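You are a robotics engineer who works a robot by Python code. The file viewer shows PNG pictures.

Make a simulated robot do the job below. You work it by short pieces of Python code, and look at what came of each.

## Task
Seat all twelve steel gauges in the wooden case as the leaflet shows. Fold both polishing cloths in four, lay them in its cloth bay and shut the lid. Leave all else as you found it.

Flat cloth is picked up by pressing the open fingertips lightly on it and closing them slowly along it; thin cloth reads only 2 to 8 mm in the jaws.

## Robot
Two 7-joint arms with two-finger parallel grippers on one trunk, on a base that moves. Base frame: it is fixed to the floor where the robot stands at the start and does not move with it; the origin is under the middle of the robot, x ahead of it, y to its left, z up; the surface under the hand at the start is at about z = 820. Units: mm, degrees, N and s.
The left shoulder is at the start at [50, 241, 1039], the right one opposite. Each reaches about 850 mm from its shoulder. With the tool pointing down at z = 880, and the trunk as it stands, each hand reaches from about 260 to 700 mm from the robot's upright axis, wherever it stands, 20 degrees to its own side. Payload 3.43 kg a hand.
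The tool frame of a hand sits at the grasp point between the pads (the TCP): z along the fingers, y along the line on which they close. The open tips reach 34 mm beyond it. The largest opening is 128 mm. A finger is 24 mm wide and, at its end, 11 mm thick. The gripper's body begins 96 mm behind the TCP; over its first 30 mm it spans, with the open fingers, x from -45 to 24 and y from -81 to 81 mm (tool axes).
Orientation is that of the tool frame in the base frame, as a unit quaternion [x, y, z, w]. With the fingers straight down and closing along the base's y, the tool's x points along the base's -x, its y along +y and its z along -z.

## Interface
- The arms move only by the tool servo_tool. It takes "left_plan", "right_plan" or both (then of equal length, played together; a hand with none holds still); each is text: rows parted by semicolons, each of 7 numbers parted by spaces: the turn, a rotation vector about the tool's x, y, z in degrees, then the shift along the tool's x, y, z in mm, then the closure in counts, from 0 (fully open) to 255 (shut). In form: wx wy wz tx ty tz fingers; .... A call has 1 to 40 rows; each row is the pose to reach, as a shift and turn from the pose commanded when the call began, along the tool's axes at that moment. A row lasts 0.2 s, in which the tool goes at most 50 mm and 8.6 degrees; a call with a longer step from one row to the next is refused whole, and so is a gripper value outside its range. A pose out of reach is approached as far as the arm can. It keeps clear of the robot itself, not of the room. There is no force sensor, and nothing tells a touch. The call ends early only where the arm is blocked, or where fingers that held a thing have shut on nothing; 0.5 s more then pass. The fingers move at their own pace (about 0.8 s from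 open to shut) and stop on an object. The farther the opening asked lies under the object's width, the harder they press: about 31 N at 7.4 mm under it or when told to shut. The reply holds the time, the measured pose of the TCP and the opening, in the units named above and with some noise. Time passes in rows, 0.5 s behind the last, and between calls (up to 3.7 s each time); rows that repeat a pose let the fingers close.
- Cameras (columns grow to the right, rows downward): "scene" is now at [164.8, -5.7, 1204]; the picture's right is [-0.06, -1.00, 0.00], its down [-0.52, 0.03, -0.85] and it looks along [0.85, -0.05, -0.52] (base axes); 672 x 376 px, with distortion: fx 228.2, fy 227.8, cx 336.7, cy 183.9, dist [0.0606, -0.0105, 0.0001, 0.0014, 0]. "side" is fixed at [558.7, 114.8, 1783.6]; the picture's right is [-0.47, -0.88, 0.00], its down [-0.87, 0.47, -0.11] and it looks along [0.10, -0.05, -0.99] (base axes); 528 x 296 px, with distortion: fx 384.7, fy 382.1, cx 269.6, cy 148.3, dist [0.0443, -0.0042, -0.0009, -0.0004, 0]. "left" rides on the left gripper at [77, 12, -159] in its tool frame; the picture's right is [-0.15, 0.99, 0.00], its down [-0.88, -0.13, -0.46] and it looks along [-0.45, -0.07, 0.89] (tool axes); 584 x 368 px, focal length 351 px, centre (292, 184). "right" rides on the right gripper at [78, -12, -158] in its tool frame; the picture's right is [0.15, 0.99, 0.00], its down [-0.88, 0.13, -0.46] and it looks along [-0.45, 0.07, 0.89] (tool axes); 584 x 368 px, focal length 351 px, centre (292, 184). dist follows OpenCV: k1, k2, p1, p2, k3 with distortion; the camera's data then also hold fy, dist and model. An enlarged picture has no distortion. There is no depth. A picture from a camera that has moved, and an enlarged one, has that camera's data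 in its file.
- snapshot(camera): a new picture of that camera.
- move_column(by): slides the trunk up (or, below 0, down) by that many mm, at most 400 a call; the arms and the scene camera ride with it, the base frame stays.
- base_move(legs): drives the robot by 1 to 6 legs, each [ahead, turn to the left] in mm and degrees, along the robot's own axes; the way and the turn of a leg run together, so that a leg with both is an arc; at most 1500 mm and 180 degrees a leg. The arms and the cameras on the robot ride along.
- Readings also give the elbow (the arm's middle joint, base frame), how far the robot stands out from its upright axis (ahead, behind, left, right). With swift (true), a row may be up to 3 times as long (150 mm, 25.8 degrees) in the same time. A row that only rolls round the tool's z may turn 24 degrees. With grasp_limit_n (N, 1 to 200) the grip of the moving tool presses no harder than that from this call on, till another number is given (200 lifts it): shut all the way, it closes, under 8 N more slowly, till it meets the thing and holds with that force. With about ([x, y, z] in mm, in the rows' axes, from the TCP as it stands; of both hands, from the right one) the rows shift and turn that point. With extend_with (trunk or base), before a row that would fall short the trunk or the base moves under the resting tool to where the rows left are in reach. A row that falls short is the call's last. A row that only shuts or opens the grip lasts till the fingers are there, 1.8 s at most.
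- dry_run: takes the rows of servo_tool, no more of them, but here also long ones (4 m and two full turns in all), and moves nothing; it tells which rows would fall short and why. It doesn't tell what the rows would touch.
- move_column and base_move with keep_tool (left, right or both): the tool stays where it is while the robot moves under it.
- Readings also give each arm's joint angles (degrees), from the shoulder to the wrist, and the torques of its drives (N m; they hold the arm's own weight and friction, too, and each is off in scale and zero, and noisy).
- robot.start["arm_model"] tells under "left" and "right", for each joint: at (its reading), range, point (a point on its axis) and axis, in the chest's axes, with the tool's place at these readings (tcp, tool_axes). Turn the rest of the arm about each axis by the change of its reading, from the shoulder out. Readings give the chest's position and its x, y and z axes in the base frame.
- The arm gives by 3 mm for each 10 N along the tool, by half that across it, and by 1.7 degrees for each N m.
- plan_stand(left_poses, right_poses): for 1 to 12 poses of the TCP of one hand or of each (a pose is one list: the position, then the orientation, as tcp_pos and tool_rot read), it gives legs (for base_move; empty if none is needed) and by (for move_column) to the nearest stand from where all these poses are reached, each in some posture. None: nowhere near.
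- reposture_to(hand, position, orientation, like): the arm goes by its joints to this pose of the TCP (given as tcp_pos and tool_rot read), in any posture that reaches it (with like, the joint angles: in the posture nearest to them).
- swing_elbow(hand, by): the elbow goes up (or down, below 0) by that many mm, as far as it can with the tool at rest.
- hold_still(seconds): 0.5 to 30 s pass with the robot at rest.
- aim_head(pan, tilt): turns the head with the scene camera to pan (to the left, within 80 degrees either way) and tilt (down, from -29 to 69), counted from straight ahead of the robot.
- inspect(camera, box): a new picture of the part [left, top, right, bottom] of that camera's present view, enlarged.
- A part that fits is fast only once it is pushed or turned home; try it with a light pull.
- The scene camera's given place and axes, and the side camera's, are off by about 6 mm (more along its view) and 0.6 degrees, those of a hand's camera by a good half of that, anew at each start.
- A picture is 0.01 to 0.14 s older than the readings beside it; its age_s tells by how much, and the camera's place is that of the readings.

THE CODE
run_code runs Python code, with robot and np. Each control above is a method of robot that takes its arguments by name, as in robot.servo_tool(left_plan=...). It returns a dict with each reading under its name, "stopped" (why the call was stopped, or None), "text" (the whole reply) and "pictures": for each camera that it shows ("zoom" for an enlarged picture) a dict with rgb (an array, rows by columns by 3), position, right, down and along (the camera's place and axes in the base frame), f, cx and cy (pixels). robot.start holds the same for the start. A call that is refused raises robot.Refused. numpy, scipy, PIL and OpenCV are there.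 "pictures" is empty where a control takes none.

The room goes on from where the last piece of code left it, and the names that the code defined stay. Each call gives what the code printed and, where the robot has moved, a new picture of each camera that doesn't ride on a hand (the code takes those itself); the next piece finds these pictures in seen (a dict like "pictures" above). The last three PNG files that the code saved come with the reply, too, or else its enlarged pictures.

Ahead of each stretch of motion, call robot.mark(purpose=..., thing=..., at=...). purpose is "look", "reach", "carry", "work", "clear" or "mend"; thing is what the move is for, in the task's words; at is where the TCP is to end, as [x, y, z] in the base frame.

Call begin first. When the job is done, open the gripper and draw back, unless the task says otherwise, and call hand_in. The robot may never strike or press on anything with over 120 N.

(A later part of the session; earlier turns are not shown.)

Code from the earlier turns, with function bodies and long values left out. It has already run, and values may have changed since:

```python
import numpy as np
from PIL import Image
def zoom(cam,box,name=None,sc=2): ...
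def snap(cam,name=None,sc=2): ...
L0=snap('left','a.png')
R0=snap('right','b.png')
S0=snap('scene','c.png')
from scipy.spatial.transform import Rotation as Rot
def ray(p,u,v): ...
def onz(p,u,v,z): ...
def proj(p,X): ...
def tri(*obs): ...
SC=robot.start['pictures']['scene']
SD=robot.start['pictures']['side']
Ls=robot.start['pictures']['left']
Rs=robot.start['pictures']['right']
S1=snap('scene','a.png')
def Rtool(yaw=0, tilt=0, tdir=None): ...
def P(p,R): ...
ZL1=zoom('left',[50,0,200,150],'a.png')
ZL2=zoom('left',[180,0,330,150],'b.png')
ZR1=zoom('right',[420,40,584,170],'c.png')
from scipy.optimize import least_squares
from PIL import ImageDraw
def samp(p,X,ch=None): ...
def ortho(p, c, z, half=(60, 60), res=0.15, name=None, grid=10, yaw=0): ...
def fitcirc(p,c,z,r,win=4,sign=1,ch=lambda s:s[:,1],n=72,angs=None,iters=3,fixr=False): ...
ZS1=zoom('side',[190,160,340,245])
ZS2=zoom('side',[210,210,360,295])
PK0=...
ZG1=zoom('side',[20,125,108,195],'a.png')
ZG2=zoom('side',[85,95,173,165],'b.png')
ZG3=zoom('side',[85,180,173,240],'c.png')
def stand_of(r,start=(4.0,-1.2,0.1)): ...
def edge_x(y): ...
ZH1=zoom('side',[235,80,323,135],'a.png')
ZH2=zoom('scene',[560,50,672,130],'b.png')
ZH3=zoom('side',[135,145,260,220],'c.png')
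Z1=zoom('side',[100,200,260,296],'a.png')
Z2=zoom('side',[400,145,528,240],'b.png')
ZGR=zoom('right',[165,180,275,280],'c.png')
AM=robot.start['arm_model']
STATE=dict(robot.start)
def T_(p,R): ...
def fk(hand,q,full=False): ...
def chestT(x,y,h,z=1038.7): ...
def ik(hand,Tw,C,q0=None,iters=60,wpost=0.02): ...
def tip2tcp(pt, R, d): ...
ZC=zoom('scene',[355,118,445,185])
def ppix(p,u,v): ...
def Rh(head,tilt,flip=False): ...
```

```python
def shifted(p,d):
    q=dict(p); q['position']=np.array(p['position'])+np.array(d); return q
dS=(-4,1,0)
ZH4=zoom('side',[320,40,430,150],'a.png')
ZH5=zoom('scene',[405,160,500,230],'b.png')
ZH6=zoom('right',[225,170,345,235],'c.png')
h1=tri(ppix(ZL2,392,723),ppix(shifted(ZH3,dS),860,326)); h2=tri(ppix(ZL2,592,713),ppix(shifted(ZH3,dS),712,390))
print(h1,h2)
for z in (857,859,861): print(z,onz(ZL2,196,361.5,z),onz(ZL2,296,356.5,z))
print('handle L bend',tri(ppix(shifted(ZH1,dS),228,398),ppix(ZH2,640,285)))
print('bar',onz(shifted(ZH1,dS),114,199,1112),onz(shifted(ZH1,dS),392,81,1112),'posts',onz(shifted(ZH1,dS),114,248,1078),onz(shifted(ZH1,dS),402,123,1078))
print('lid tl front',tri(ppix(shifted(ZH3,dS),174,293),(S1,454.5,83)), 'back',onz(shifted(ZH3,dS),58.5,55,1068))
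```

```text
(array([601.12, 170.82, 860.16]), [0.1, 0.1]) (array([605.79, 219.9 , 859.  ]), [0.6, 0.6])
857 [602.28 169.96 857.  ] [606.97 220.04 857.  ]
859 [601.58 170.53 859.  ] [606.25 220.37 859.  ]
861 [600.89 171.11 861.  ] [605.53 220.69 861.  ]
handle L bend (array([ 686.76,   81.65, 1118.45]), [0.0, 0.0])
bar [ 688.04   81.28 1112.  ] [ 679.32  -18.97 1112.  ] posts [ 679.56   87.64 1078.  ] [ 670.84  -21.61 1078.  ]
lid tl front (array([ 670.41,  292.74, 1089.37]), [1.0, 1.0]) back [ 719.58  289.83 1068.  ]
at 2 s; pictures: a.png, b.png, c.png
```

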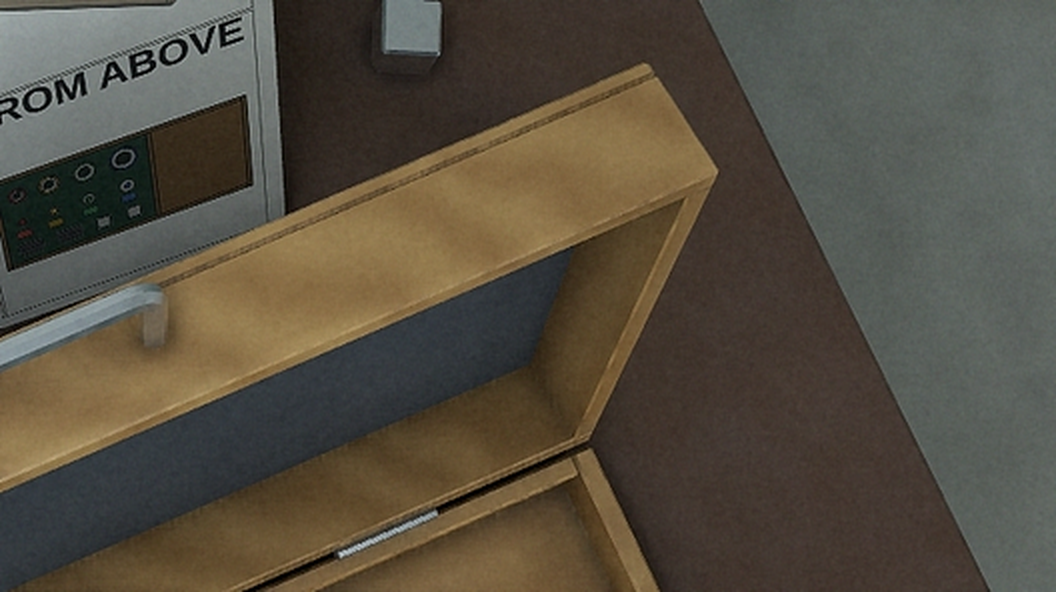

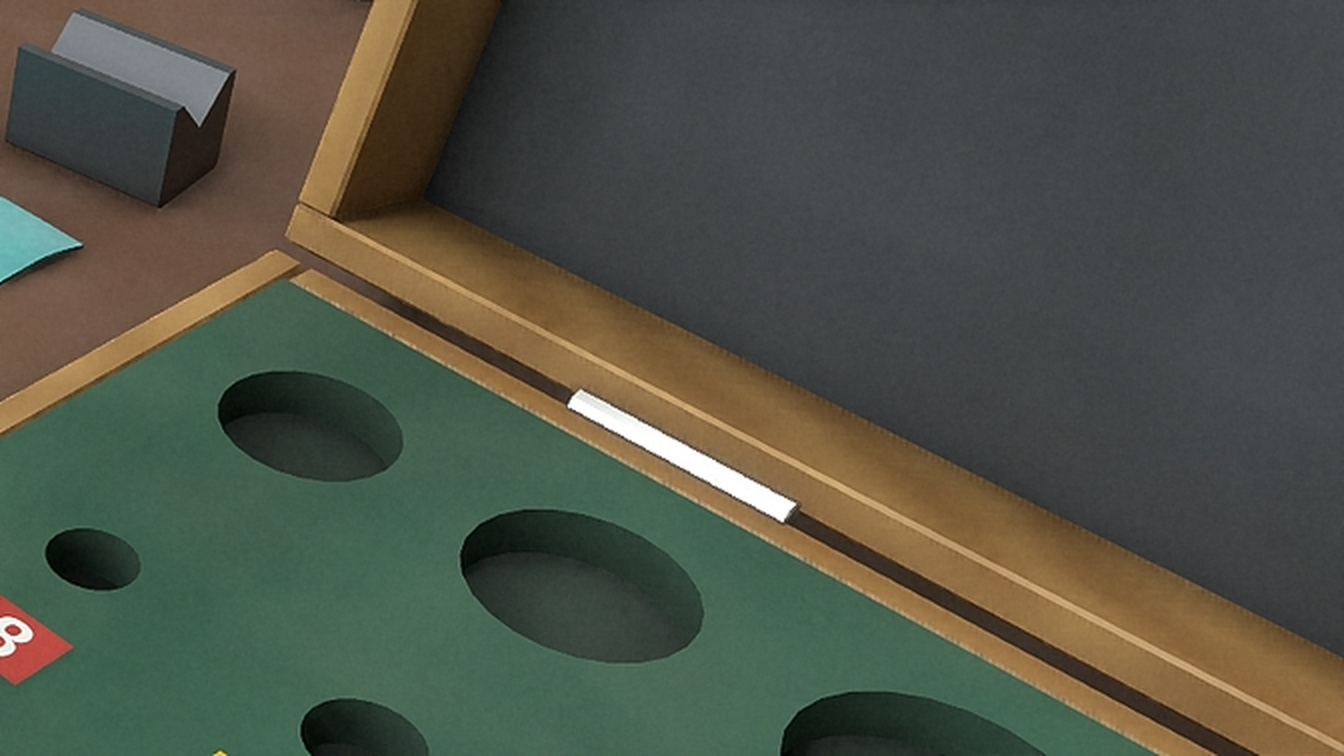

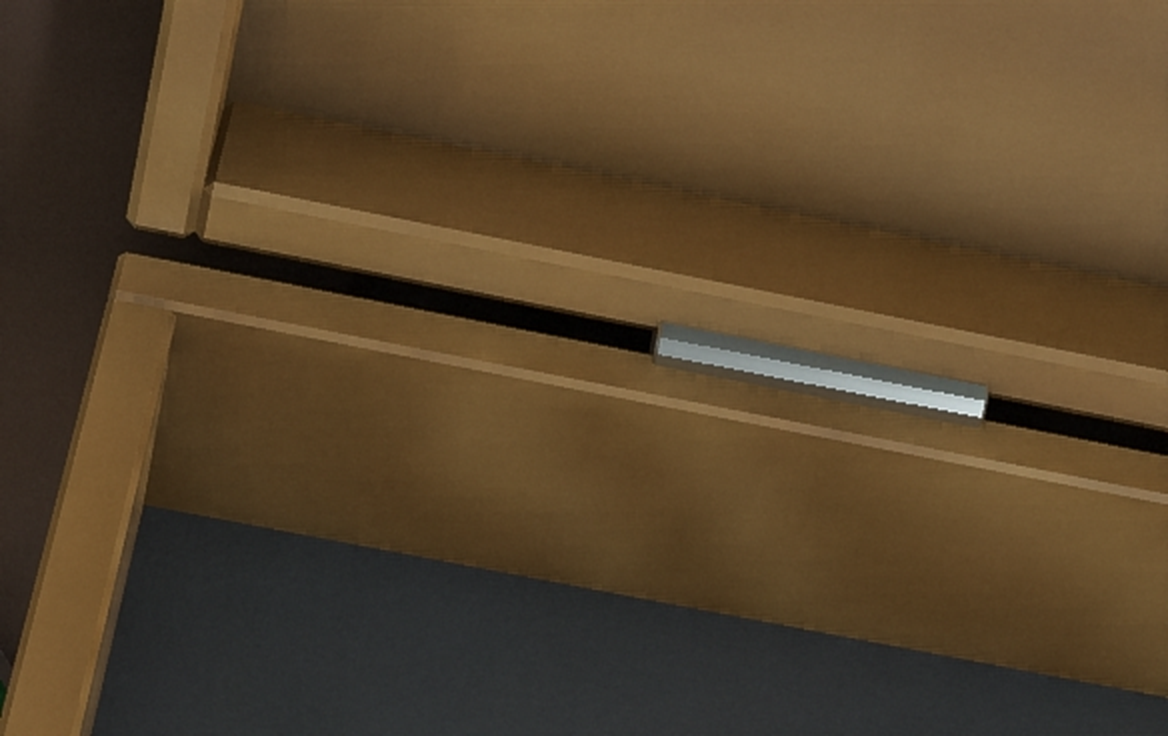

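```python
for p in (ZL1,ZL2,Ls,L0): p['cam']='left'
for p in (ZR1,ZGR,ZH6,Rs,R0): p['cam']='right'
for p in (ZS1,ZS2,ZG1,ZG2,ZG3,ZH1,ZH3,ZH4,SD,Z1,Z2): p['cam']='side'
for p in (ZH2,ZH5,ZC,S1,S0,SC): p['cam']='scene'
def zoom(cam,box,name=None,sc=2):
    r=robot.inspect(camera=cam,box=[float(b) for b in box]); z=dict(r['pictures']['zoom']); z['cam']=cam
    if name:
        im=Image.fromarray(z['rgb']); im=im.resize((im.width*sc,im.height*sc),Image.LANCZOS); im.save(name)
    return z
def snap(cam,name=None,sc=2):
    r=robot.snapshot(camera=cam); z=dict(r['pictures'][cam]); z['cam']=cam
    if name:
        im=Image.fromarray(z['rgb']); im=im.resize((im.width*sc,im.height*sc),Image.LANCZOS); im.save(name)
    return z
CAMS=['left','right','side','scene']
CAL={c:np.zeros(6) for c in CAMS}
def cor(p,cal=None):
    if p.get('cord'): p=p['raw']
    d=(cal or CAL)[p['cam']]; M=np.stack([p['right'],p['down'],p['along']],1)
    U,_,Vt=np.linalg.svd(M); M=U@Vt
    M2=M@Rot.from_rotvec(np.radians(d[3:])).as_matrix()
    q=dict(p); q.update(position=np.array(p['position'])+M@d[:3],right=M2[:,0],down=M2[:,1],along=M2[:,2],cord=True,raw=p); return q
OBS=[]  # (picture, name, u, v, sigma_mm)
def addpix(p,name,u,v,s=0.4):
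    q={k:v_ for k,v_ in (p['raw'] if p.get('cord') else p).items() if k!='rgb'}; OBS.append((q,name,u,v,s))
def addpt(p,name,X,s=0.15):
    u,v=proj(p,X)[0]; addpix(p,name,u,v,s)
ZC2=zoom('scene',[350,180,480,265]); ZC3=zoom('scene',[440,215,580,310])
for n,(c,r) in PK0.items():
    for p,off,z in ((ZL1,(0,0),857),(ZL2,(0,0),857),(ZR1,(-1,2),857),(ZS1,(3,0),857),(ZC2,(0,0),857),(ZC3,(0,0),857)):
        uv=proj(p,[c[0],c[1],z])[0]; h,w=p['rgb'].shape[:2]
        if 25<uv[0]<w-25 and 20<uv[1]<h-20 and not (p is ZS1 and n in('R18','P18')):
            cc,rr,e=fitcirc(p,np.add(c,off),z,r,win=8 if p['cam']=='scene' else 4,iters=4)
            if p['cam']=='scene': print(n,cc,2*rr,e)
            if e<0.3: addpt(p,n,cc)
for p,n,u,v in [(ZL2,'h1',392,723),(ZL2,'h2',592,713),(ZH3,'h1',860,326),(ZH3,'h2',712,390),(ZH5,'h1',790,512),(ZH5,'h2',575,399),(ZH6,'h3',986,405),(ZH6,'h4',657,343),(ZH4,'h3',337,555),(ZH4,'h4',437,513),
   (ZG3,'bp',220,436),(ZC,'bp',346,318),(ZG1,'gp',425,459),(ZC,'gp',526,149),(ZG1,'rp',568,231),(ZC,'rp',755,171),(ZG1,'yr',295,177),(ZC,'yr',662,138),(ZG2,'br',402,444),(ZC,'br',934,349),(ZG3,'V1',655,320),(ZC,'V1',565,521),
   (ZH1,'hb',228,398),(ZH2,'hb',640,285)]:
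    addpix(p,n,u/2,v/2,1.5 if n=='hb' else 0.5)
LM={}
PRI={'left':np.array([2,2,2.5,.22,.22,.22]),'right':np.array([2,2,2.5,.22,.22,.22]),'side':np.array([4,4,7,.4,.4,.4]),'scene':np.array([4,4,7,.4,.4,.4])}
EXTRA=[]
def BA(verbose=True):
    names=sorted({o[1] for o in OBS if sum(1 for k in OBS if k[1]==o[1])>1})
    obs=[o for o in OBS if o[1] in names]
    X0=[]
    for n in names:
        if n in LM: X0.append(LM[n])
        else:
            oo=[(cor(o[0]),o[2],o[3]) for o in obs if o[1]==n]
            X0.append(tri(*oo)[0] if np.ptp([o[0]['position'] for o in oo],axis=0).max()>20 else onz(*oo[0],857))
    pre=[]
    for p,n,u,v,s in obs:
        M=np.stack([p['right'],p['down'],p['along']],1); U,_,Vt=np.linalg.svd(M); M=U@Vt
        o,d=ray(p,u,v); dc=np.linalg.solve(np.stack([p['right'],p['down'],p['along']],1),d); dc/=np.linalg.norm(dc)
        pre.append((CAMS.index(p['cam']),names.index(n),o,M,dc,s))
    ci=np.array([a[0] for a in pre]); ni=np.array([a[1] for a in pre]); O=np.array([a[2] for a in pre]); Ms=np.array([a[3] for a in pre]); D=np.array([a[4] for a in pre]); S=np.array([a[5] for a in pre])
    def res(x,raw=False):
        cal=x[:24].reshape(4,6); X=x[24:].reshape(-1,3)
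        Rs_=Rot.from_rotvec(np.radians(cal[:,3:])).as_matrix()
        o=O+np.einsum('nij,nj->ni',Ms,cal[ci,:3]); d=np.einsum('nij,nj->ni',Ms,np.einsum('nij,nj->ni',Rs_[ci],D))
        w=X[ni]-o; e=w-d*(w*d).sum(1)[:,None]
        if raw: return e
        L=dict(zip(names,X)); ex=[f(L,dict(zip(CAMS,cal))) for f in EXTRA]
        return np.concatenate([(e/S[:,None]).ravel(),(cal/np.array([PRI[c] for c in CAMS])).ravel()]+[np.atleast_1d(a) for a in ex])
    f=least_squares(res,np.r_[np.concatenate([CAL[c] for c in CAMS]),np.ravel(X0)],loss='soft_l1',f_scale=2)
    cov=np.linalg.pinv(f.jac.T@f.jac); sd=np.sqrt(np.diag(cov))
    for i,c in enumerate(CAMS): CAL[c]=f.x[6*i:6*i+6]
    for i,n in enumerate(names): LM[n]=f.x[24+3*i:27+3*i]
    e=np.linalg.norm(res(f.x,True),axis=1)
    if verbose:
        for i,c in enumerate(CAMS): print(c,CAL[c],'+-',sd[6*i:6*i+6])
        for i,n in enumerate(names): print(n,LM[n],'+-',sd[24+3*i:27+3*i],'res',np.round(e[ni==i],2))
    return f
def flat(L,cal):
    zs=np.array([L[n][2] for n in L if n in PK0]); return (zs-zs.mean())/0.15
def hingez(L,cal):
    zs=np.array([L[n][2] for n in ('h1','h2','h3','h4')]); return (zs-zs.mean())/0.2
EXTRA[:]=[flat,hingez]
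f=BA()
```

```text
R32 [542.09  39.49 857.  ] 61.01741560130072 0.095206725939601
R26 [547.68 119.63 857.  ] 52.83075476344977 0.06159936548803557
R26 [547.72 119.62 857.  ] 52.926799816870876 0.09853007806204772
R22 [552.66 191.47 857.  ] 45.818504874140736 0.09880200018987217
R18 [557.26 256.26 857.  ] 38.78845107243747 0.05537077459047168
P32 [470.17  45.   857.  ] 33.08835296484951 0.05027837893599241
P26 [475.89 125.14 857.  ] 27.086217184596062 0.04995626929111108
P26 [475.87 125.16 857.  ] 27.065364178452825 0.04995855588240872
P22 [481.01 197.11 857.  ] 22.97016459471651 0.04926390266226299
P18 [485.63 261.92 857.  ] 18.94741996426144 0.05025517874555874
left [-0.39  0.15 -1.56  0.04 -0.09 -0.15] +- [1.82 1.61 1.92 0.17 0.16 0.15]
right [ 0.57  0.09  2.31 -0.01 -0.04  0.15] +- [1.85 1.65 2.03 0.18 0.17 0.15]
side [ 0.61 -0.01 -7.57 -0.21  0.05 -0.23] +- [2.99 3.33 3.49 0.22 0.18 0.15]
scene [ 0.2   1.58 -0.34  0.34  0.11  0.13] +- [2.07 2.2  1.96 0.1  0.15 0.12]
P18 [484.08 260.07 860.63] +- [1.85 1.89 3.2 ] res [0.01 0.01]
P22 [478.95 195.63 860.64] +- [1.82 1.68 3.2 ] res [0.01 0.02 0.02 0.01]
P26 [473.27 124.26 860.63] +- [1.8  1.56 3.2 ] res [0.02 0.03 0.04 0.02 0.01]
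P32 [466.97  44.92 860.62] +- [1.79 1.55 3.2 ] res [0.03 0.02 0.   0.01]
R18 [555.45 254.39 860.63] +- [2.06 1.9  3.2 ] res [0.01 0.01]
R22 [550.3  189.96 860.62] +- [2.01 1.7  3.2 ] res [0.01 0.01 0.02 0.03]
R26 [544.64 118.59 860.65] +- [1.98 1.58 3.2 ] res [0.02 0.02 0.06 0.02 0.02]
R32 [538.35  39.26 860.63] +- [1.97 1.59 3.2 ] res [0.01 0.01 0.01]
V1 [655.85 406.24 852.56] +- [2.6  2.69 3.36] res [0. 0.]
bp [678.38 504.59 870.42] +- [2.76 3.24 3.29] res [0.06 0.06]
br [830.92 398.74 848.46] +- [3.53 2.87 3.51] res [0.22 0.22]
gp [823.39 551.05 869.8 ] +- [3.58 3.7  3.4 ] res [0.11 0.11]
h1 [600.31 170.45 862.5 ] +- [2.21 1.71 3.22] res [0.48 0.23 0.32]
h2 [604.52 219.45 862.42] +- [2.24 1.84 3.22] res [0.22 0.07 0.32]
h3 [580.14 -89.74 862.44] +- [2.19 1.93 3.23] res [0.21 0.19]
h4 [ 575.99 -139.28  862.48] +- [2.21 2.11 3.23] res [0.35 0.32]
hb [ 688.59   80.23 1118.96] +- [2.83 1.95 2.67] res [0.77 0.77]
rp [862.97 488.27 870.06] +- [3.76 3.39 3.42] res [0.11 0.11]
yr [923.7 562.7 843.7] +- [4.29 3.97 3.66] res [0.04 0.04]
at 2 s; pictures: 058_zoom.png, 059_zoom.png
```

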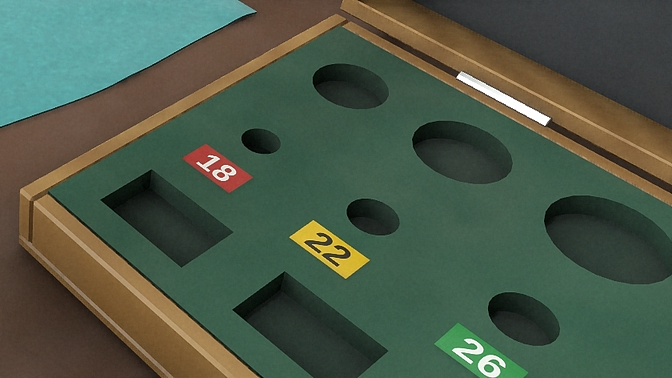

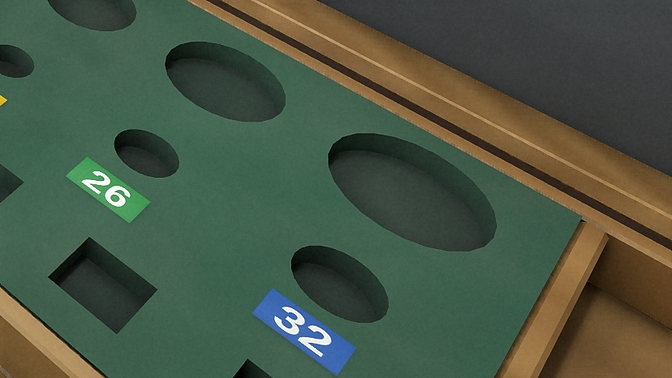

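```python
def pose(hand,st=None):
    st=st or STATE; return T_(st[hand+'_tcp_pos'],Rot.from_quat(st[hand+'_tool_rot']))
def xf(T,X): return (np.atleast_2d(X)@T[:3,:3].T+T[:3,3])
def draw(p,polys,name,sc=2,col=(255,255,0)):
    im=Image.fromarray(p['rgb']); im=im.resize((im.width*sc,im.height*sc),Image.LANCZOS); d=ImageDraw.Draw(im)
    for P_ in polys:
        uv=proj(p,np.array(P_,float))*sc
        if len(uv)==1: u,v=uv[0]; d.line([u-6,v,u+6,v],fill=col); d.line([u,v-6,u,v+6],fill=col)
        else: d.line([tuple(a) for a in uv],fill=col)
    if name: im.save(name)
    return im
def fingerpolys(T,w):
    out=[]
    for s in(-1,1):
        out.append(xf(T,[[12,s*w/2,0],[12,s*w/2,34],[-12,s*w/2,34],[-12,s*w/2,0]])); out.append(xf(T,[[12,s*w/2,34],[12,s*(w/2+11),34],[12,s*(w/2+11),20]]))
    return out
FA=zoom('left',[120,140,230,210]); FB=zoom('left',[385,108,495,178])
TL=pose('left')
draw(FA,fingerpolys(TL,128.2),'a.png'); draw(FB,fingerpolys(TL,128.2),'b.png')
```

```text
at 2 s; pictures: a.png, b.png
```

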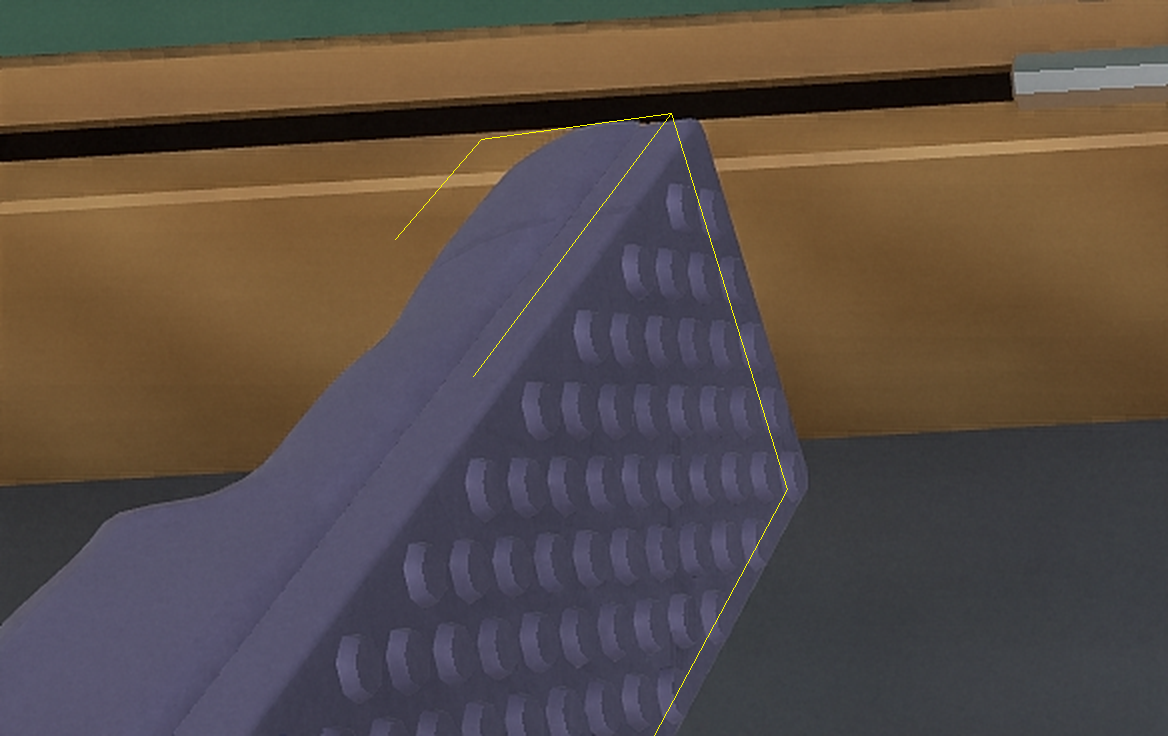

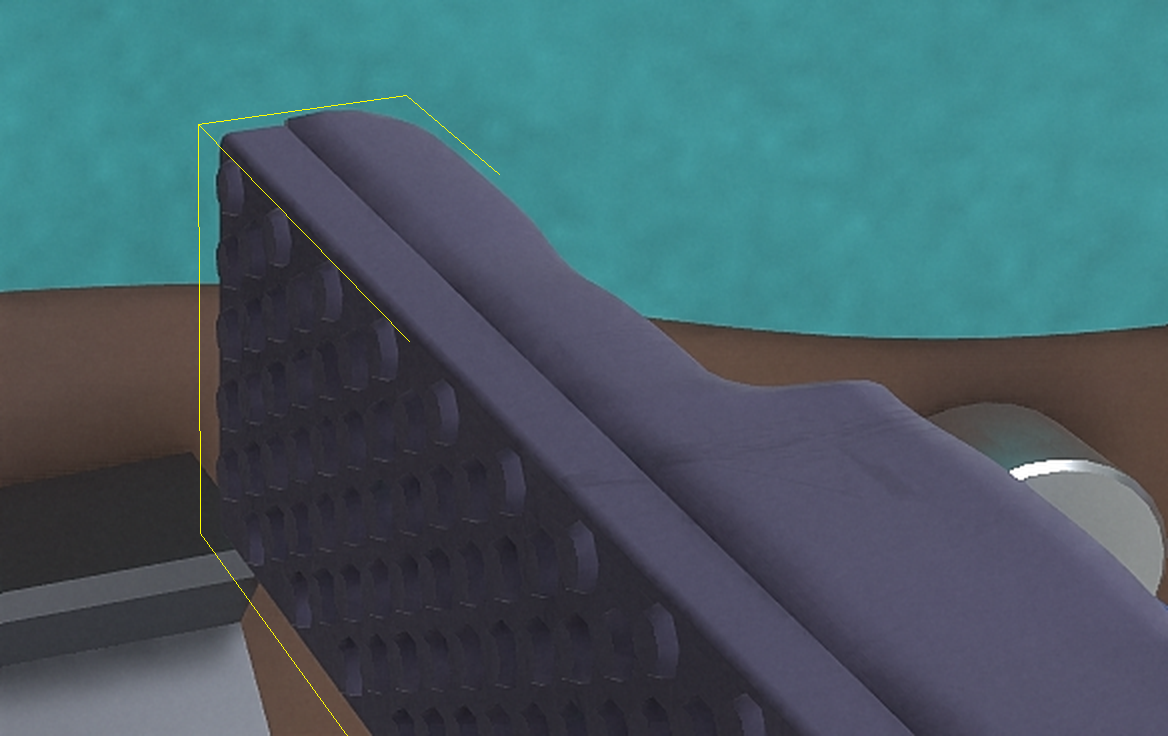

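```python
FC=zoom('right',[105,108,215,178]); FD=zoom('right',[370,140,480,210])
TR=pose('right')
draw(FC,fingerpolys(TR,128.2),'a.png'); draw(FD,fingerpolys(TR,128.2),'b.png')
```

```text
at 2 s; pictures: a.png, b.png
```

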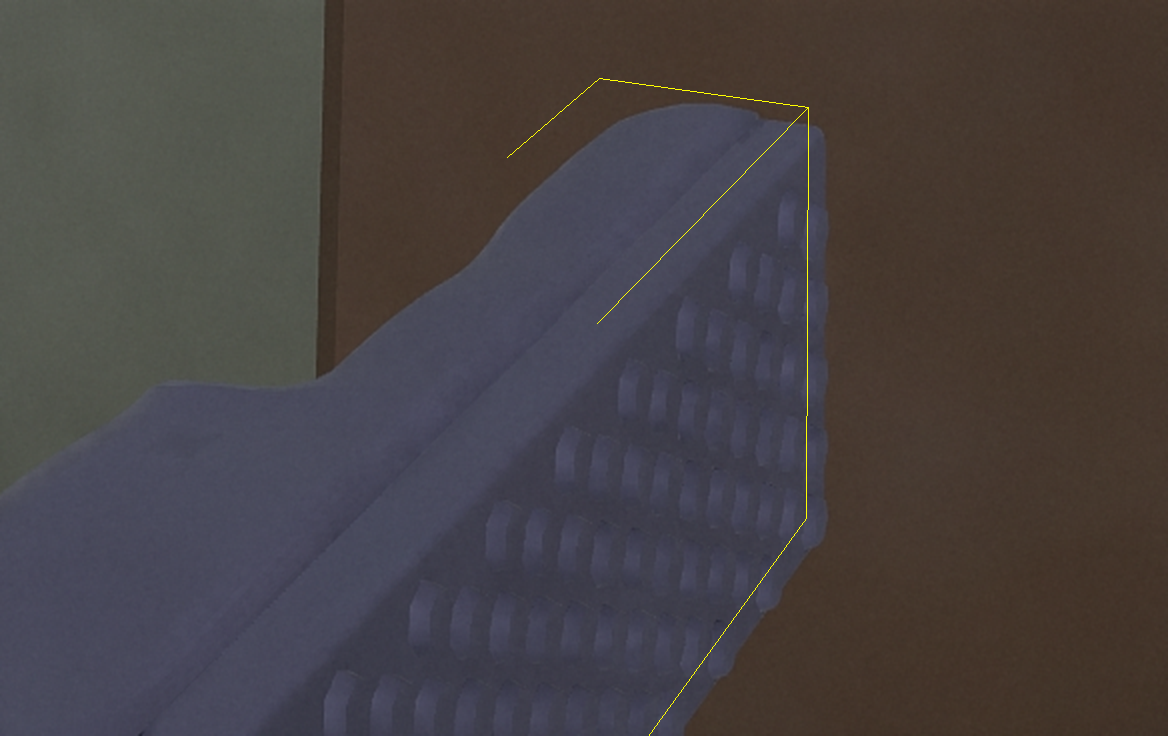

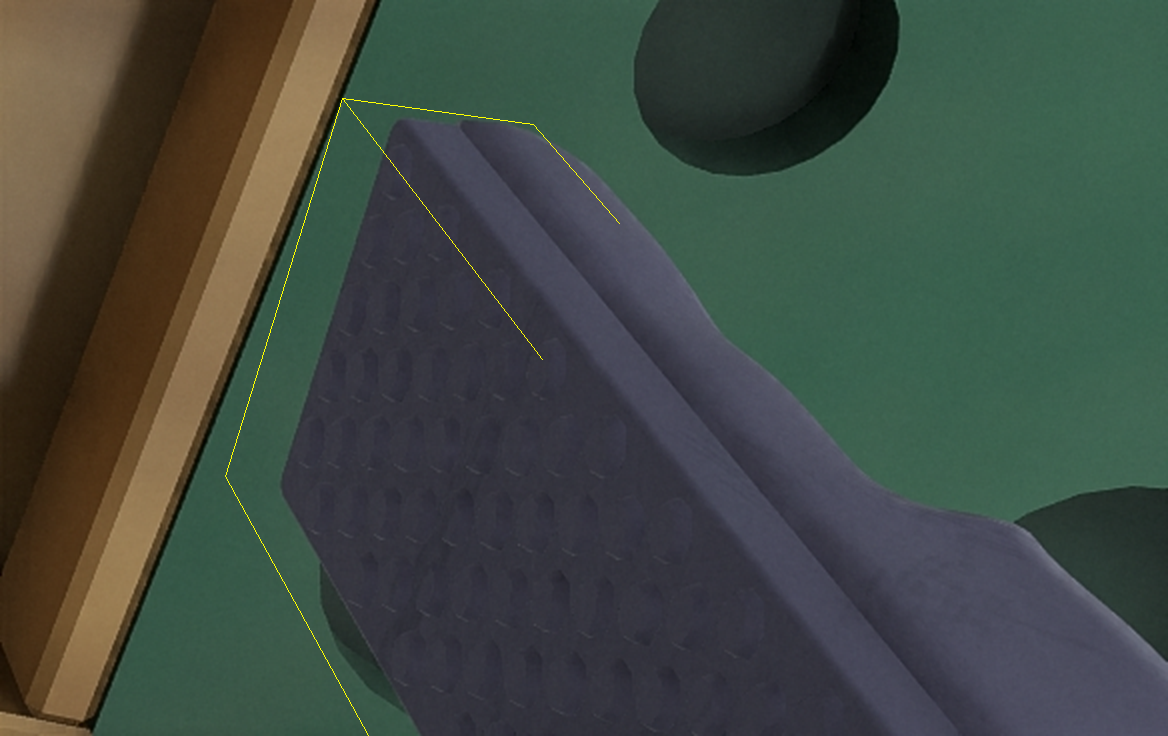

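```python
FIX=[]
for p,T,c,u,v in [(FA,TL,(12,-64.1,34),703,117),(FA,TL,(-12,-64.1,34),809,487),(FB,TL,(12,64.1,34),222,133),(FC,TR,(12,-64.1,34),824,126),(FC,TR,(-12,-64.1,34),823,535),(FD,TR,(12,64.1,34),395,117),(FD,TR,(-12,64.1,34),279,487)]:
    M=np.stack([p['right'],p['down'],p['along']],1); o,d=ray(p,u/2,v/2)
    FIX.append((p['cam'],np.linalg.solve(M,xf(T,c)[0]-o),np.linalg.solve(M,d)))
def fingers(L,cal):
    out=[]
    for c,X,d in FIX:
        w=X-cal[c][:3]; dd=Rot.from_rotvec(np.radians(cal[c][3:])).apply(d); dd/=np.linalg.norm(dd); out+=list((w-dd*(w@dd))/0.4)
    return np.array(out)
EXTRA[:]=[flat,hingez,fingers]
f=BA(); print(fingers(LM,CAL)*0.4)
HC=(LM['h1']+LM['h2']+LM['h3']+LM['h4'])/4
vv=(LM['R18']+LM['P18']-LM['R32']-LM['P32']); vv[2]=0; vv/=np.linalg.norm(vv); CY=-np.degrees(np.arctan2(vv[0],vv[1])); print('case yaw',CY,HC, np.linalg.norm(LM['R18']-LM['R32']))
TC=T_(HC,Rot.from_euler('z',CY,degrees=True)); TCi=np.linalg.inv(TC)
for n in LM: print(n,xf(TCi,LM[n])[0])
print('bar',xf(TCi,onz(cor(ZH1),253,140,1118)), 'lid',xf(TCi,tri(ppix(cor(ZH3),174,293),(cor(S1),454.5,83))[0]),xf(TCi,tri(ppix(cor(ZH4),717,171),(cor(SC),430,110))[0]))
print('front',xf(TCi,onz(cor(R0),271,1.5,HC[2])),xf(TCi,onz(cor(ZC2),20,191,HC[2])))
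```

```text
left [-1.01 -0.03 -0.56  0.04 -0.08 -0.15] +- [0.61 0.62 0.71 0.15 0.14 0.11]
right [-1.76 -1.22  2.96 -0.03 -0.05  0.17] +- [0.6  0.61 0.62 0.15 0.14 0.1 ]
side [ 1.25 -0.69 -8.65 -0.17  0.07 -0.23] +- [2.89 3.25 1.37 0.2  0.17 0.12]
scene [ 0.31  3.64 -1.17  0.33  0.12  0.14] +- [1.21 1.42 0.97 0.1  0.13 0.11]
P18 [484.37 259.35 857.9 ] +- [0.66 0.5  1.29] res [0.01 0.01]
P22 [479.21 194.64 857.9 ] +- [0.64 0.44 1.29] res [0.01 0.02 0.03 0.02]
P26 [473.52 122.96 857.9 ] +- [0.64 0.46 1.3 ] res [0.03 0.01 0.03 0.01 0.01]
P32 [467.17  43.29 857.89] +- [0.66 0.5  1.29] res [0.03 0.02 0.   0.02]
R18 [556.05 253.64 857.89] +- [0.74 0.52 1.3 ] res [0.01 0.01]
R22 [550.87 188.94 857.88] +- [0.7  0.45 1.29] res [0.01 0.01 0.02 0.03]
R26 [545.17 117.26 857.91] +- [0.7  0.46 1.29] res [0.02 0.03 0.06 0.02 0.02]
R32 [538.85  37.59 857.9 ] +- [0.72 0.53 1.3 ] res [0.01 0.02 0.02]
V1 [656.87 406.09 849.76] +- [1.14 0.95 1.53] res [0.02 0.02]
bp [679.48 504.82 867.7 ] +- [1.29 1.2  1.52] res [0.07 0.07]
br [832.7  398.56 845.6 ] +- [1.51 1.16 1.66] res [0.21 0.21]
gp [825.11 551.48 867.04] +- [1.67 1.52 1.65] res [0.11 0.11]
h1 [601.09 169.33 859.76] +- [0.85 0.57 1.34] res [0.48 0.22 0.32]
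h2 [605.32 218.54 859.68] +- [0.86 0.58 1.34] res [0.23 0.07 0.33]
h3 [580.77 -91.93 859.71] +- [0.94 0.72 1.35] res [0.25 0.22]
h4 [ 576.59 -141.67  859.74] +- [0.98 0.78 1.35] res [0.31 0.27]
hb [ 689.62   78.8  1117.32] +- [1.95 1.34 1.85] res [0.84 0.84]
rp [864.87 488.45 867.29] +- [1.69 1.4  1.67] res [0.12 0.12]
yr [925.88 563.18 840.79] +- [2.04 1.77 1.86] res [0.04 0.04]
[-0.21 -0.13 -0.08  0.2   0.19  0.05 -0.01 -0.04 -0.    0.09 -0.19 -0.01  0.06  0.18  0.03 -0.02 -0.42 -0.03 -0.24  0.32  0.07]
case yaw -4.552629642753689 [590.94  38.57 859.72] 216.72591815927512
P18 [-123.76  211.63   -1.82]
P22 [-123.77  146.71   -1.82]
P26 [-123.75   74.8    -1.82]
P32 [-123.76   -5.12   -1.83]
R18 [-51.85 211.62  -1.83]
R22 [-51.88 146.71  -1.84]
R26 [-51.87  74.81  -1.81]
R32 [-51.85  -5.11  -1.82]
V1 [ 36.55 371.59  -9.96]
bp [ 51.25 471.81   7.98]
br [212.42 378.04 -14.12]
gp [192.72 529.88   7.32]
h1 [ -0.26 131.15   0.04]
h2 [  0.05 180.55  -0.04]
h3 [   0.22 -130.89   -0.02]
h4 [   0.   -180.81    0.02]
hb [ 95.18  47.94 257.6 ]
rp [237.35 470.2    7.57]
yr [292.24 549.54 -18.93]
bar [[ 94.77  -1.51 258.28]] lid [[ 61.02 258.91 229.81]] [[  60.84 -260.09  228.45]]
front [[-239.67 -259.63    0.  ]] [[-241.22  256.19    0.  ]]
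at 2 s; pictures: none, as the robot has not moved
```

```python
from scipy.spatial.transform import Slerp
CMD={h:pose(h) for h in('left','right')}; GRIP={'left':0,'right':0}
def cnt(w): return int(round(np.clip(255*(1-w/128.2),0,255)))
def rows_txt(T0,Ts,gs):
    Ti=np.linalg.inv(T0); out=[]
    for T,g in zip(Ts,gs):
        D=Ti@T; out.append(' '.join('%.3f'%a for a in np.r_[np.degrees(Rot.from_matrix(D[:3,:3]).as_rotvec()),D[:3,3]])+' %d'%g)
    return '; '.join(out)
def lerpT(A,B,s):
    Ra=Rot.from_matrix(A[:3,:3]); d=(Ra.inv()*Rot.from_matrix(B[:3,:3])).as_rotvec()
    return T_(A[:3,3]*(1-s)+B[:3,3]*s,Ra*Rot.from_rotvec(d*s))
def dist(A,B): return np.linalg.norm(A[:3,3]-B[:3,3]),np.degrees(Rot.from_matrix(A[:3,:3].T@B[:3,:3]).magnitude())
def dense(W,blend=40):
    # W: poses; corners rounded by quadratic blends. returns poses and the waypoint index (float) of each
    out=[W[0]];idx=[0.0];cur=W[0];ci=0.0
    def seg(A,B,ia,ib,n=30):
        for s in np.linspace(0,1,n+1)[1:]: out.append(lerpT(A,B,s)); idx.append(ia+(ib-ia)*s)
    for i in range(1,len(W)-1):
        b=blend[i-1] if hasattr(blend,'__len__') else blend
        la=max(dist(W[i-1],W[i])[0],1e-6); lb=max(dist(W[i],W[i+1])[0],1e-6)
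        fa=min(0.5,b/la); fb=min(0.5,b/lb)
        A=lerpT(W[i],W[i-1],fa); B=lerpT(W[i],W[i+1],fb); seg(cur,A,ci,i-fa)
        for s in np.linspace(0,1,21)[1:]: out.append(lerpT(lerpT(A,W[i],s),lerpT(W[i],B,s),s)); idx.append(i-fa+(fa+fb)*s)
        cur=B;ci=i+fb
    seg(cur,W[-1],ci,len(W)-1); return out,np.array(idx)
def timed(D,idx=None,v=42,w=7.5,n=None,ein=1.5,eout=2.5):
    ds=[0]+[max(a/v,b/w,1e-9) for a,b in (dist(D[i],D[i+1]) for i in range(len(D)-1))]; S=np.cumsum(ds); L=S[-1]
    N=max(int(np.ceil(L+(ein+eout)/2)),1) if n is None else n
    t=np.linspace(0,N,N*50+1); vel=np.minimum(1,np.minimum((t+1e-3)/max(ein,1e-3),(N-t+1e-3)/max(eout,1e-3))); s=np.cumsum(vel); s=(s-s[0])/(s[-1]-s[0])*L
    out=[];oi=[]
    for k in range(1,N+1):
        x=np.interp(s[k*50],S,np.arange(len(D))); i=min(int(x),len(D)-2); out.append(lerpT(D[i],D[i+1],x-i))
        oi.append(0 if idx is None else np.interp(x,np.arange(len(D)),idx))
    return out,np.array(oi)
def plan(hand,W,g=None,blend=40,**k):
    # W: waypoints after the present commanded pose; g: closure per waypoint (None keeps)
    D,idx=dense([CMD[hand]]+list(W),blend); Ts,oi=timed(D,idx,**k)
    G=[GRIP[hand]]
    g=[g]*len(W) if not hasattr(g,'__len__') else g
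    for a in g: G.append(G[-1] if a is None else a)
    gs=[G[min(int(np.ceil(a-1e-6)),len(W))] for a in oi]
    return Ts,gs
LOG=[]
def upd(r):
    for k,v in r.items():
        if k not in('pictures',): STATE[k]=v
def go(left=None,right=None,quiet=False,**kw):
    pl={h:p for h,p in(('left',left),('right',right)) if p is not None}
    n=max(len(p[0]) for p in pl.values())
    pl={h:(list(p[0])+[p[0][-1]]*(n-len(p[0])),list(p[1])+[p[1][-1]]*(n-len(p[1]))) for h,p in pl.items()}
    for a in range(0,n,40):
        args={h+'_plan':rows_txt(CMD[h],p[0][a:a+40],p[1][a:a+40]) for h,p in pl.items()}
        r=robot.servo_tool(**args,**kw); upd(r); LOG.append(r['text'])
        for h,p in pl.items(): CMD[h]=p[0][a:a+40][-1].copy(); GRIP[h]=p[1][a:a+40][-1]
        if r['stopped']:
            print('STOPPED',r['stopped']); print(r['text'])
            for h in pl: CMD[h]=pose(h)
            break
    if not quiet:
        for h in pl:
            Tm=pose(h); print(h,'t',STATE['t'],'pos',Tm[:3,3],'err',Tm[:3,3]-CMD[h][:3,3],'%.2f deg'%dist(Tm,CMD[h])[1],'w',STATE[h+'_grip_width'],'q',np.round(STATE[h+'_joint angles']),'elbow',STATE[h+'_elbow'],'chest z',STATE['chest position'][2])
        extra=[l for l in r['text'].split('\n') if l.split(':')[0] not in r]
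        if extra: print(extra)
    return r
def grip(hand,c,n=1,**kw): return go(**{hand:([CMD[hand]]*n,[c]*n)},**kw)
def dry(hand,W,Tmap=np.eye(4),g=0):
    r=robot.dry_run(**{hand+'_plan':rows_txt(CMD[hand],[Tmap@T for T in W],[g]*len(W))}); return r['text']
BAR_R=274.5; BAR_A0=5.25
def lidpose(phi,p,lam=20,d=22,v=0,yaw=90,TCc=None,R_=None):
    TCc=TC if TCc is None else TCc; R_=R_ or BAR_R
    a=np.radians(phi+BAR_A0); bar=np.array([-R_*np.cos(a),v,R_*np.sin(a)])
    R=Rot.from_euler('y',-(90-p),degrees=True)*Rot.from_euler('x',-lam,degrees=True)*Rtool(yaw)
    return TCc@T_(bar-R.as_matrix()[:,2]*d,R)
print(lidpose(105,60)); print(lidpose(0,88))
for adv in (0,35):
    Tm=T_([-adv,0,0],np.eye(3))
    W=[lidpose(105,60,d=80)]+[lidpose(ph,np.interp(ph,[0,105],[85,60])) for ph in np.linspace(105,0,8)]
    print(adv,dry('left',W,Tm))
    q=STATE['left_joint angles']
    for T in W:
        q,e,el,wr=ik('left',T,chestT(adv,0,0),q); print(q.round(),round(e,1),el.round(),wr.round())
```

```text
[[  -0.25   -0.86    0.44  675.94]
 [  -0.92    0.07   -0.38   39.35]
 [   0.3    -0.5    -0.81 1135.16]
 [   0.      0.      0.      1.  ]]
[[ -0.09  -1.     0.01 318.33]
 [ -0.94   0.08  -0.34  67.82]
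 [  0.34  -0.03  -0.94 905.5 ]
 [  0.     0.     0.     1.  ]]
0 every row is in reach
[ 126.    2. -102.   23.  -56.   85.  -75.] 0.0 [ 302.  234. 1220.] [ 546.  151. 1374.]
[120.  -0. -93.  21. -66.  82. -74.] 0.0 [ 320.  220. 1191.] [ 572.  129. 1327.]
[124.  14. -90.  50. -67.  84. -58.] 0.0 [ 304.  294. 1209.] [ 515.  133. 1350.]
[126.  22. -88.  69. -65.  86. -46.] 0.0 [ 286.  341. 1214.] [ 458.  138. 1354.]
[127.  30. -86.  86. -62.  86. -35.] 0.0 [ 270.  379. 1209.] [ 404.  142. 1338.]
[126.  36. -84. 101. -61.  85. -25.] 0.0 [ 260.  408. 1195.] [ 357.  146. 1304.]
[122.  41. -83. 115. -61.  81. -17.] 0.0 [ 257.  430. 1173.] [ 324.  148. 1255.]
[116.  44. -84. 126. -65.  77. -11.] 0.0 [ 261.  443. 1145.] [ 305.  150. 1194.]
[107.  45. -88. 132. -74.  72.  -8.] 0.0 [ 271.  448. 1107.] [ 304.  150. 1126.]
35 every row is in reach
[ 131.   13. -102.   46.  -56.   80.  -64.] 0.0 [ 320.  292. 1236.] [ 546.  151. 1374.]
[122.  11. -94.  46. -66.  78. -62.] 0.0 [ 346.  283. 1202.] [ 572.  129. 1327.]
[126.  19. -89.  63. -67.  83. -50.] 0.0 [ 328.  324. 1213.] [ 515.  133. 1350.]
[128.  26. -87.  78. -65.  86. -40.] 0.0 [ 310.  361. 1216.] [ 458.  138. 1354.]
[129.  33. -84.  93. -61.  86. -29.] 0.0 [ 295.  392. 1211.] [ 404.  142. 1338.]
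[128.  38. -82. 108. -59.  85. -20.] 0.0 [ 286.  417. 1197.] [ 357.  146. 1304.]
[124.  42. -80. 121. -59.  81. -12.] 0.0 [ 284.  436. 1176.] [ 324.  148. 1255.]
[117.  45. -82. 132. -64.  76.  -5.] 0.0 [ 290.  447. 1149.] [ 305.  150. 1194.]
[108.  46. -86. 139. -74.  71.  -1.] 0.0 [ 303.  450. 1111.] [ 304.  150. 1126.]
at 2 s; pictures: scene, side
```

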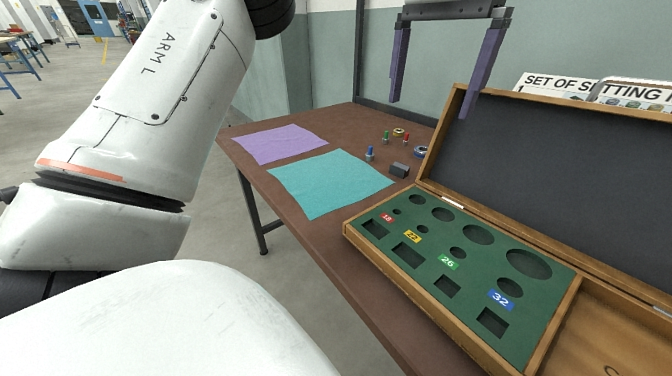

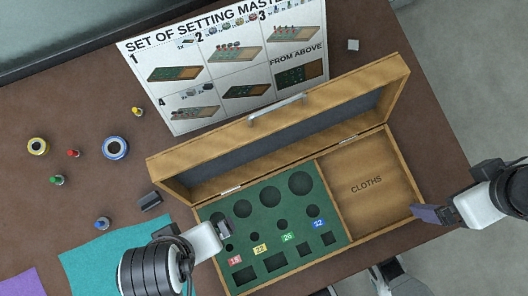

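```python
Tg=lidpose(105,60); Tp=lidpose(105,60,d=70)
robot.mark(purpose='reach',thing='lid handle',at=[float(a) for a in Tg[:3,3]])
upd(robot.aim_head(pan=3,tilt=34))
go(left=plan('left',[Tp],cnt(28)))
A=cor(snap('left'))
def barpoly(phi,TCc=None):
    TCc=TC if TCc is None else TCc
    a=np.radians(phi+BAR_A0); return xf(TCc,[[-BAR_R*np.cos(a),v,BAR_R*np.sin(a)] for v in(-50,50)])
draw(A,[barpoly(105)],'a.png')
B=cor(zoom('scene',[290,60,400,130])); draw(B,[barpoly(105)],'b.png')
```

```text
left t 6.4 pos [ 655.2   57.6 1174.5] err [0.43 0.1  0.28] 0.44 deg w 28.4 q [ 128.    0. -118.   22.  -40.   82.  -77.] elbow [299.0, 226.0, 1223.0] chest z 1038.7
at 6 s; pictures: scene, side, a.png, b.png
```

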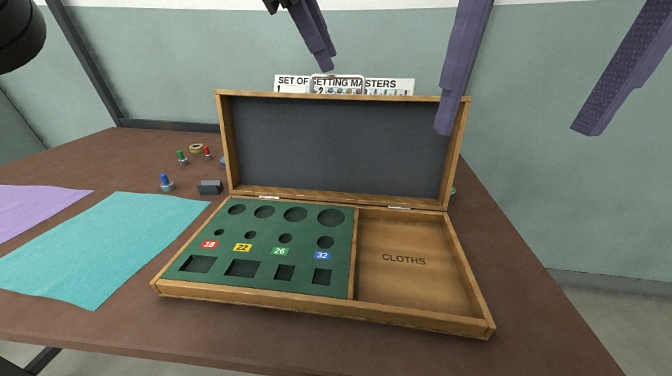

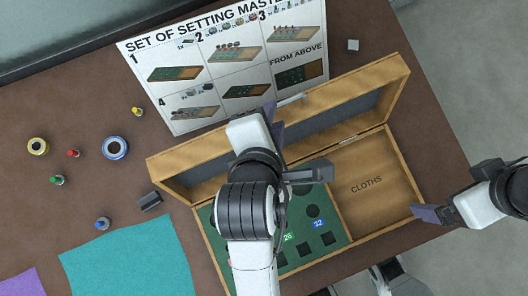

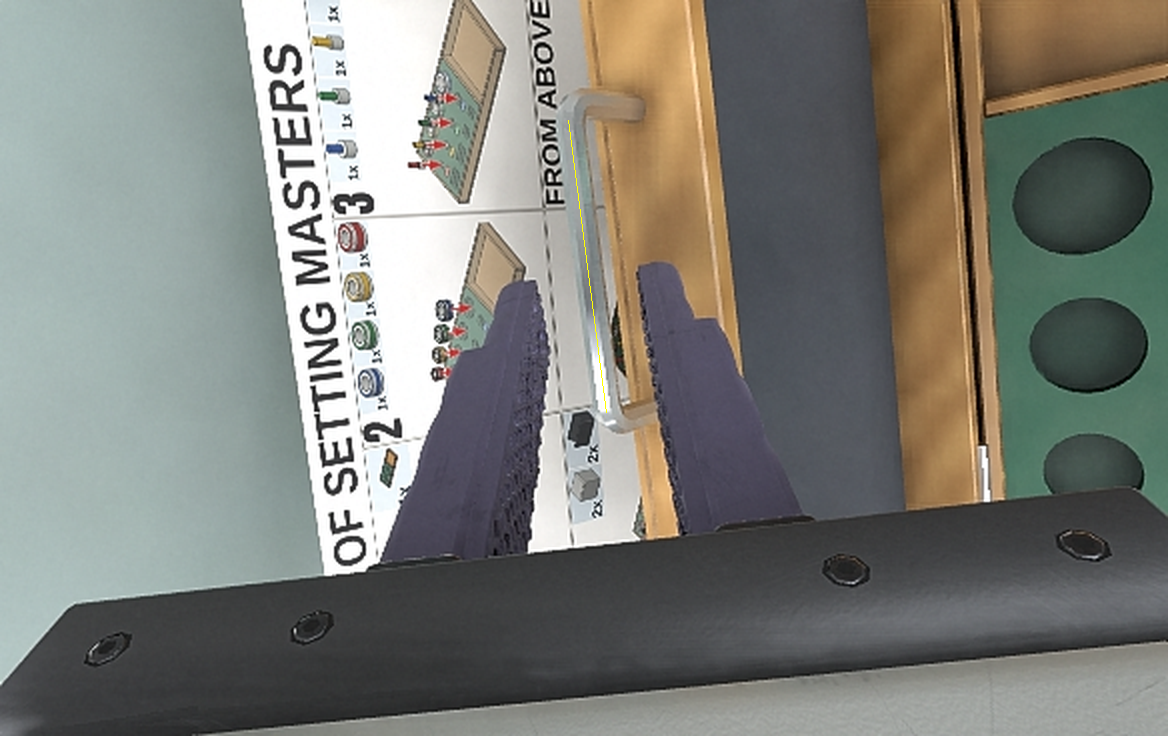

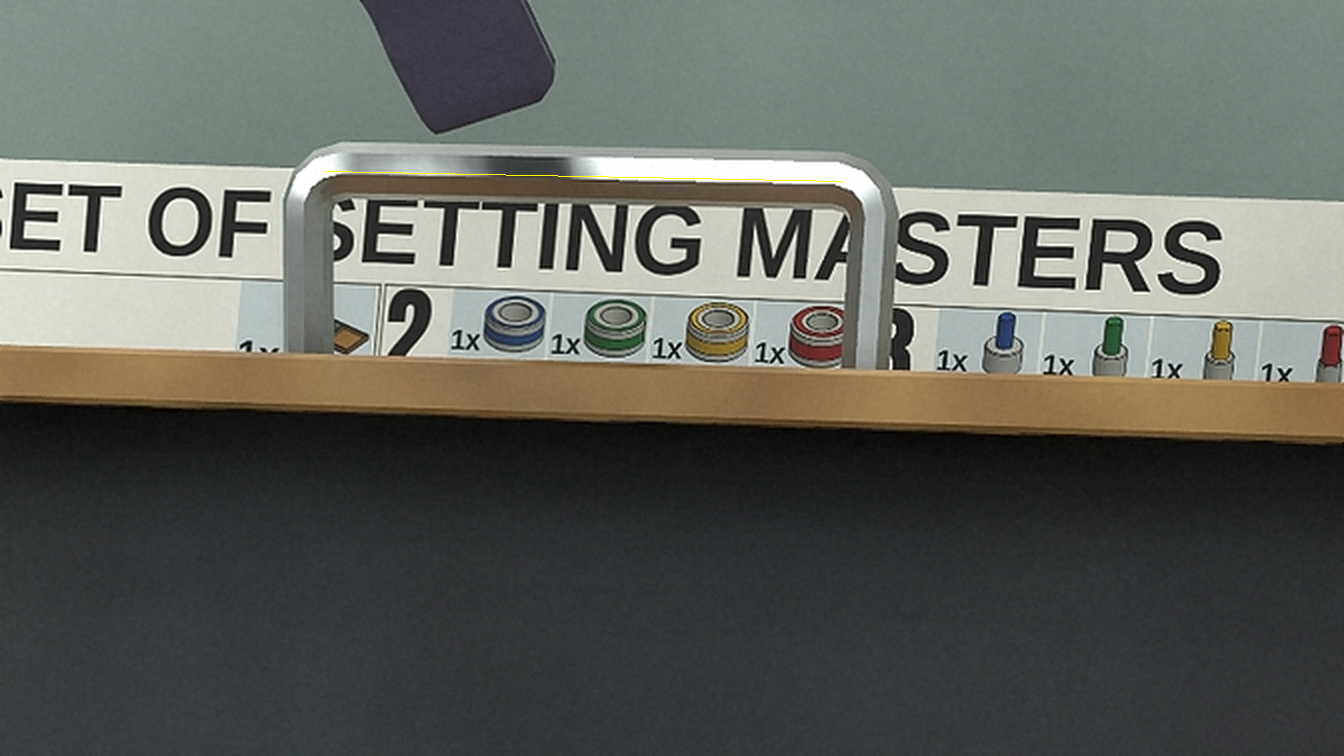

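```python
def box_for(p,X,rad,minw=0):
    X=np.array(X,float); pts=X+rad*np.array([[1,0,0],[-1,0,0],[0,1,0],[0,-1,0],[.7,.7,0],[-.7,.7,0],[.7,-.7,0],[-.7,-.7,0]])
    uv=proj(p,pts); h,w=p['rgb'].shape[:2]; lo=uv.min(0); hi=uv.max(0); c=(lo+hi)/2; hw=np.maximum((hi-lo)/2,[w/12,h/12])
    return [max(0,c[0]-hw[0]),max(0,c[1]-hw[1]),min(w,c[0]+hw[0]),min(h,c[1]+hw[1])]
PKR={'R32':30.5,'R26':26.5,'R22':23,'R18':19.5,'P32':16.5,'P26':13.5,'P22':11.5,'P18':9.5}
def meas_pocket(cam,n,full=None,add=True,X=None,name=None,win=2.5,angs=None):
    full=full or cor(snap(cam)); X=LM[n] if X is None else X
    z=cor(zoom(cam,box_for(full,X,PKR[n]+5)))
    c,r,e=fitcirc(z,X,X[2],PKR[n],win=win,angs=angs)
    print(cam,n,c,'d',round(2*r,2),'e',round(e,2),'vs',c-X)
    if add and e<0.2: addpt(z,n,c,0.3)
    if name: draw(z,[circ(c,r)],name)
    return c,r,e
def circ(c,r,n=60): a=np.linspace(0,2*np.pi,n); return np.array(c)+r*np.stack([np.cos(a),np.sin(a),0*a],1)
for n in('R32','R26'): meas_pocket('left',n,A)
Sx=cor(snap('scene'))
for n in('R32','R26','R18','P32','P18'): meas_pocket('scene',n,Sx)
f=BA(False); print(CAL, LM['R32'],LM['h1'])
Az=cor(zoom('left',[255,35,355,135])); draw(Az,[barpoly(105)],'a.png')
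```

```text
left R32 [537.78  37.23 857.9 ] d 60.67 e 0.05 vs [-1.07 -0.36  0.  ]
left R26 [544.14 116.88 857.91] d 52.78 e 0.05 vs [-1.04 -0.38  0.  ]
scene R32 [537.97  36.36 857.9 ] d 60.75 e 0.09 vs [-0.88 -1.23  0.  ]
scene R26 [544.28 116.04 857.91] d 52.77 e 0.05 vs [-0.89 -1.22  0.  ]
scene R18 [555.22 252.46 857.89] d 38.89 e 0.05 vs [-0.84 -1.17  0.  ]
scene P32 [466.34  42.08 857.89] d 32.95 e 0.05 vs [-0.83 -1.21  0.  ]
scene P18 [483.61 258.25 857.9 ] d 19.0 e 0.04 vs [-0.76 -1.1   0.  ]
{'left': array([-0.72,  0.34, -0.6 ,  0.16, -0.16, -0.07]), 'right': array([-1.66, -0.54,  2.85,  0.18, -0.08,  0.18]), 'side': array([ 1.88, -1.04, -9.39, -0.21,  0.08, -0.13]), 'scene': array([-0.92,  3.79, -1.89,  0.32,  0.19,  0.22])} [538.01  37.19 857.45] [600.54 169.03 859.4 ]
at 6 s; pictures: a.png
```

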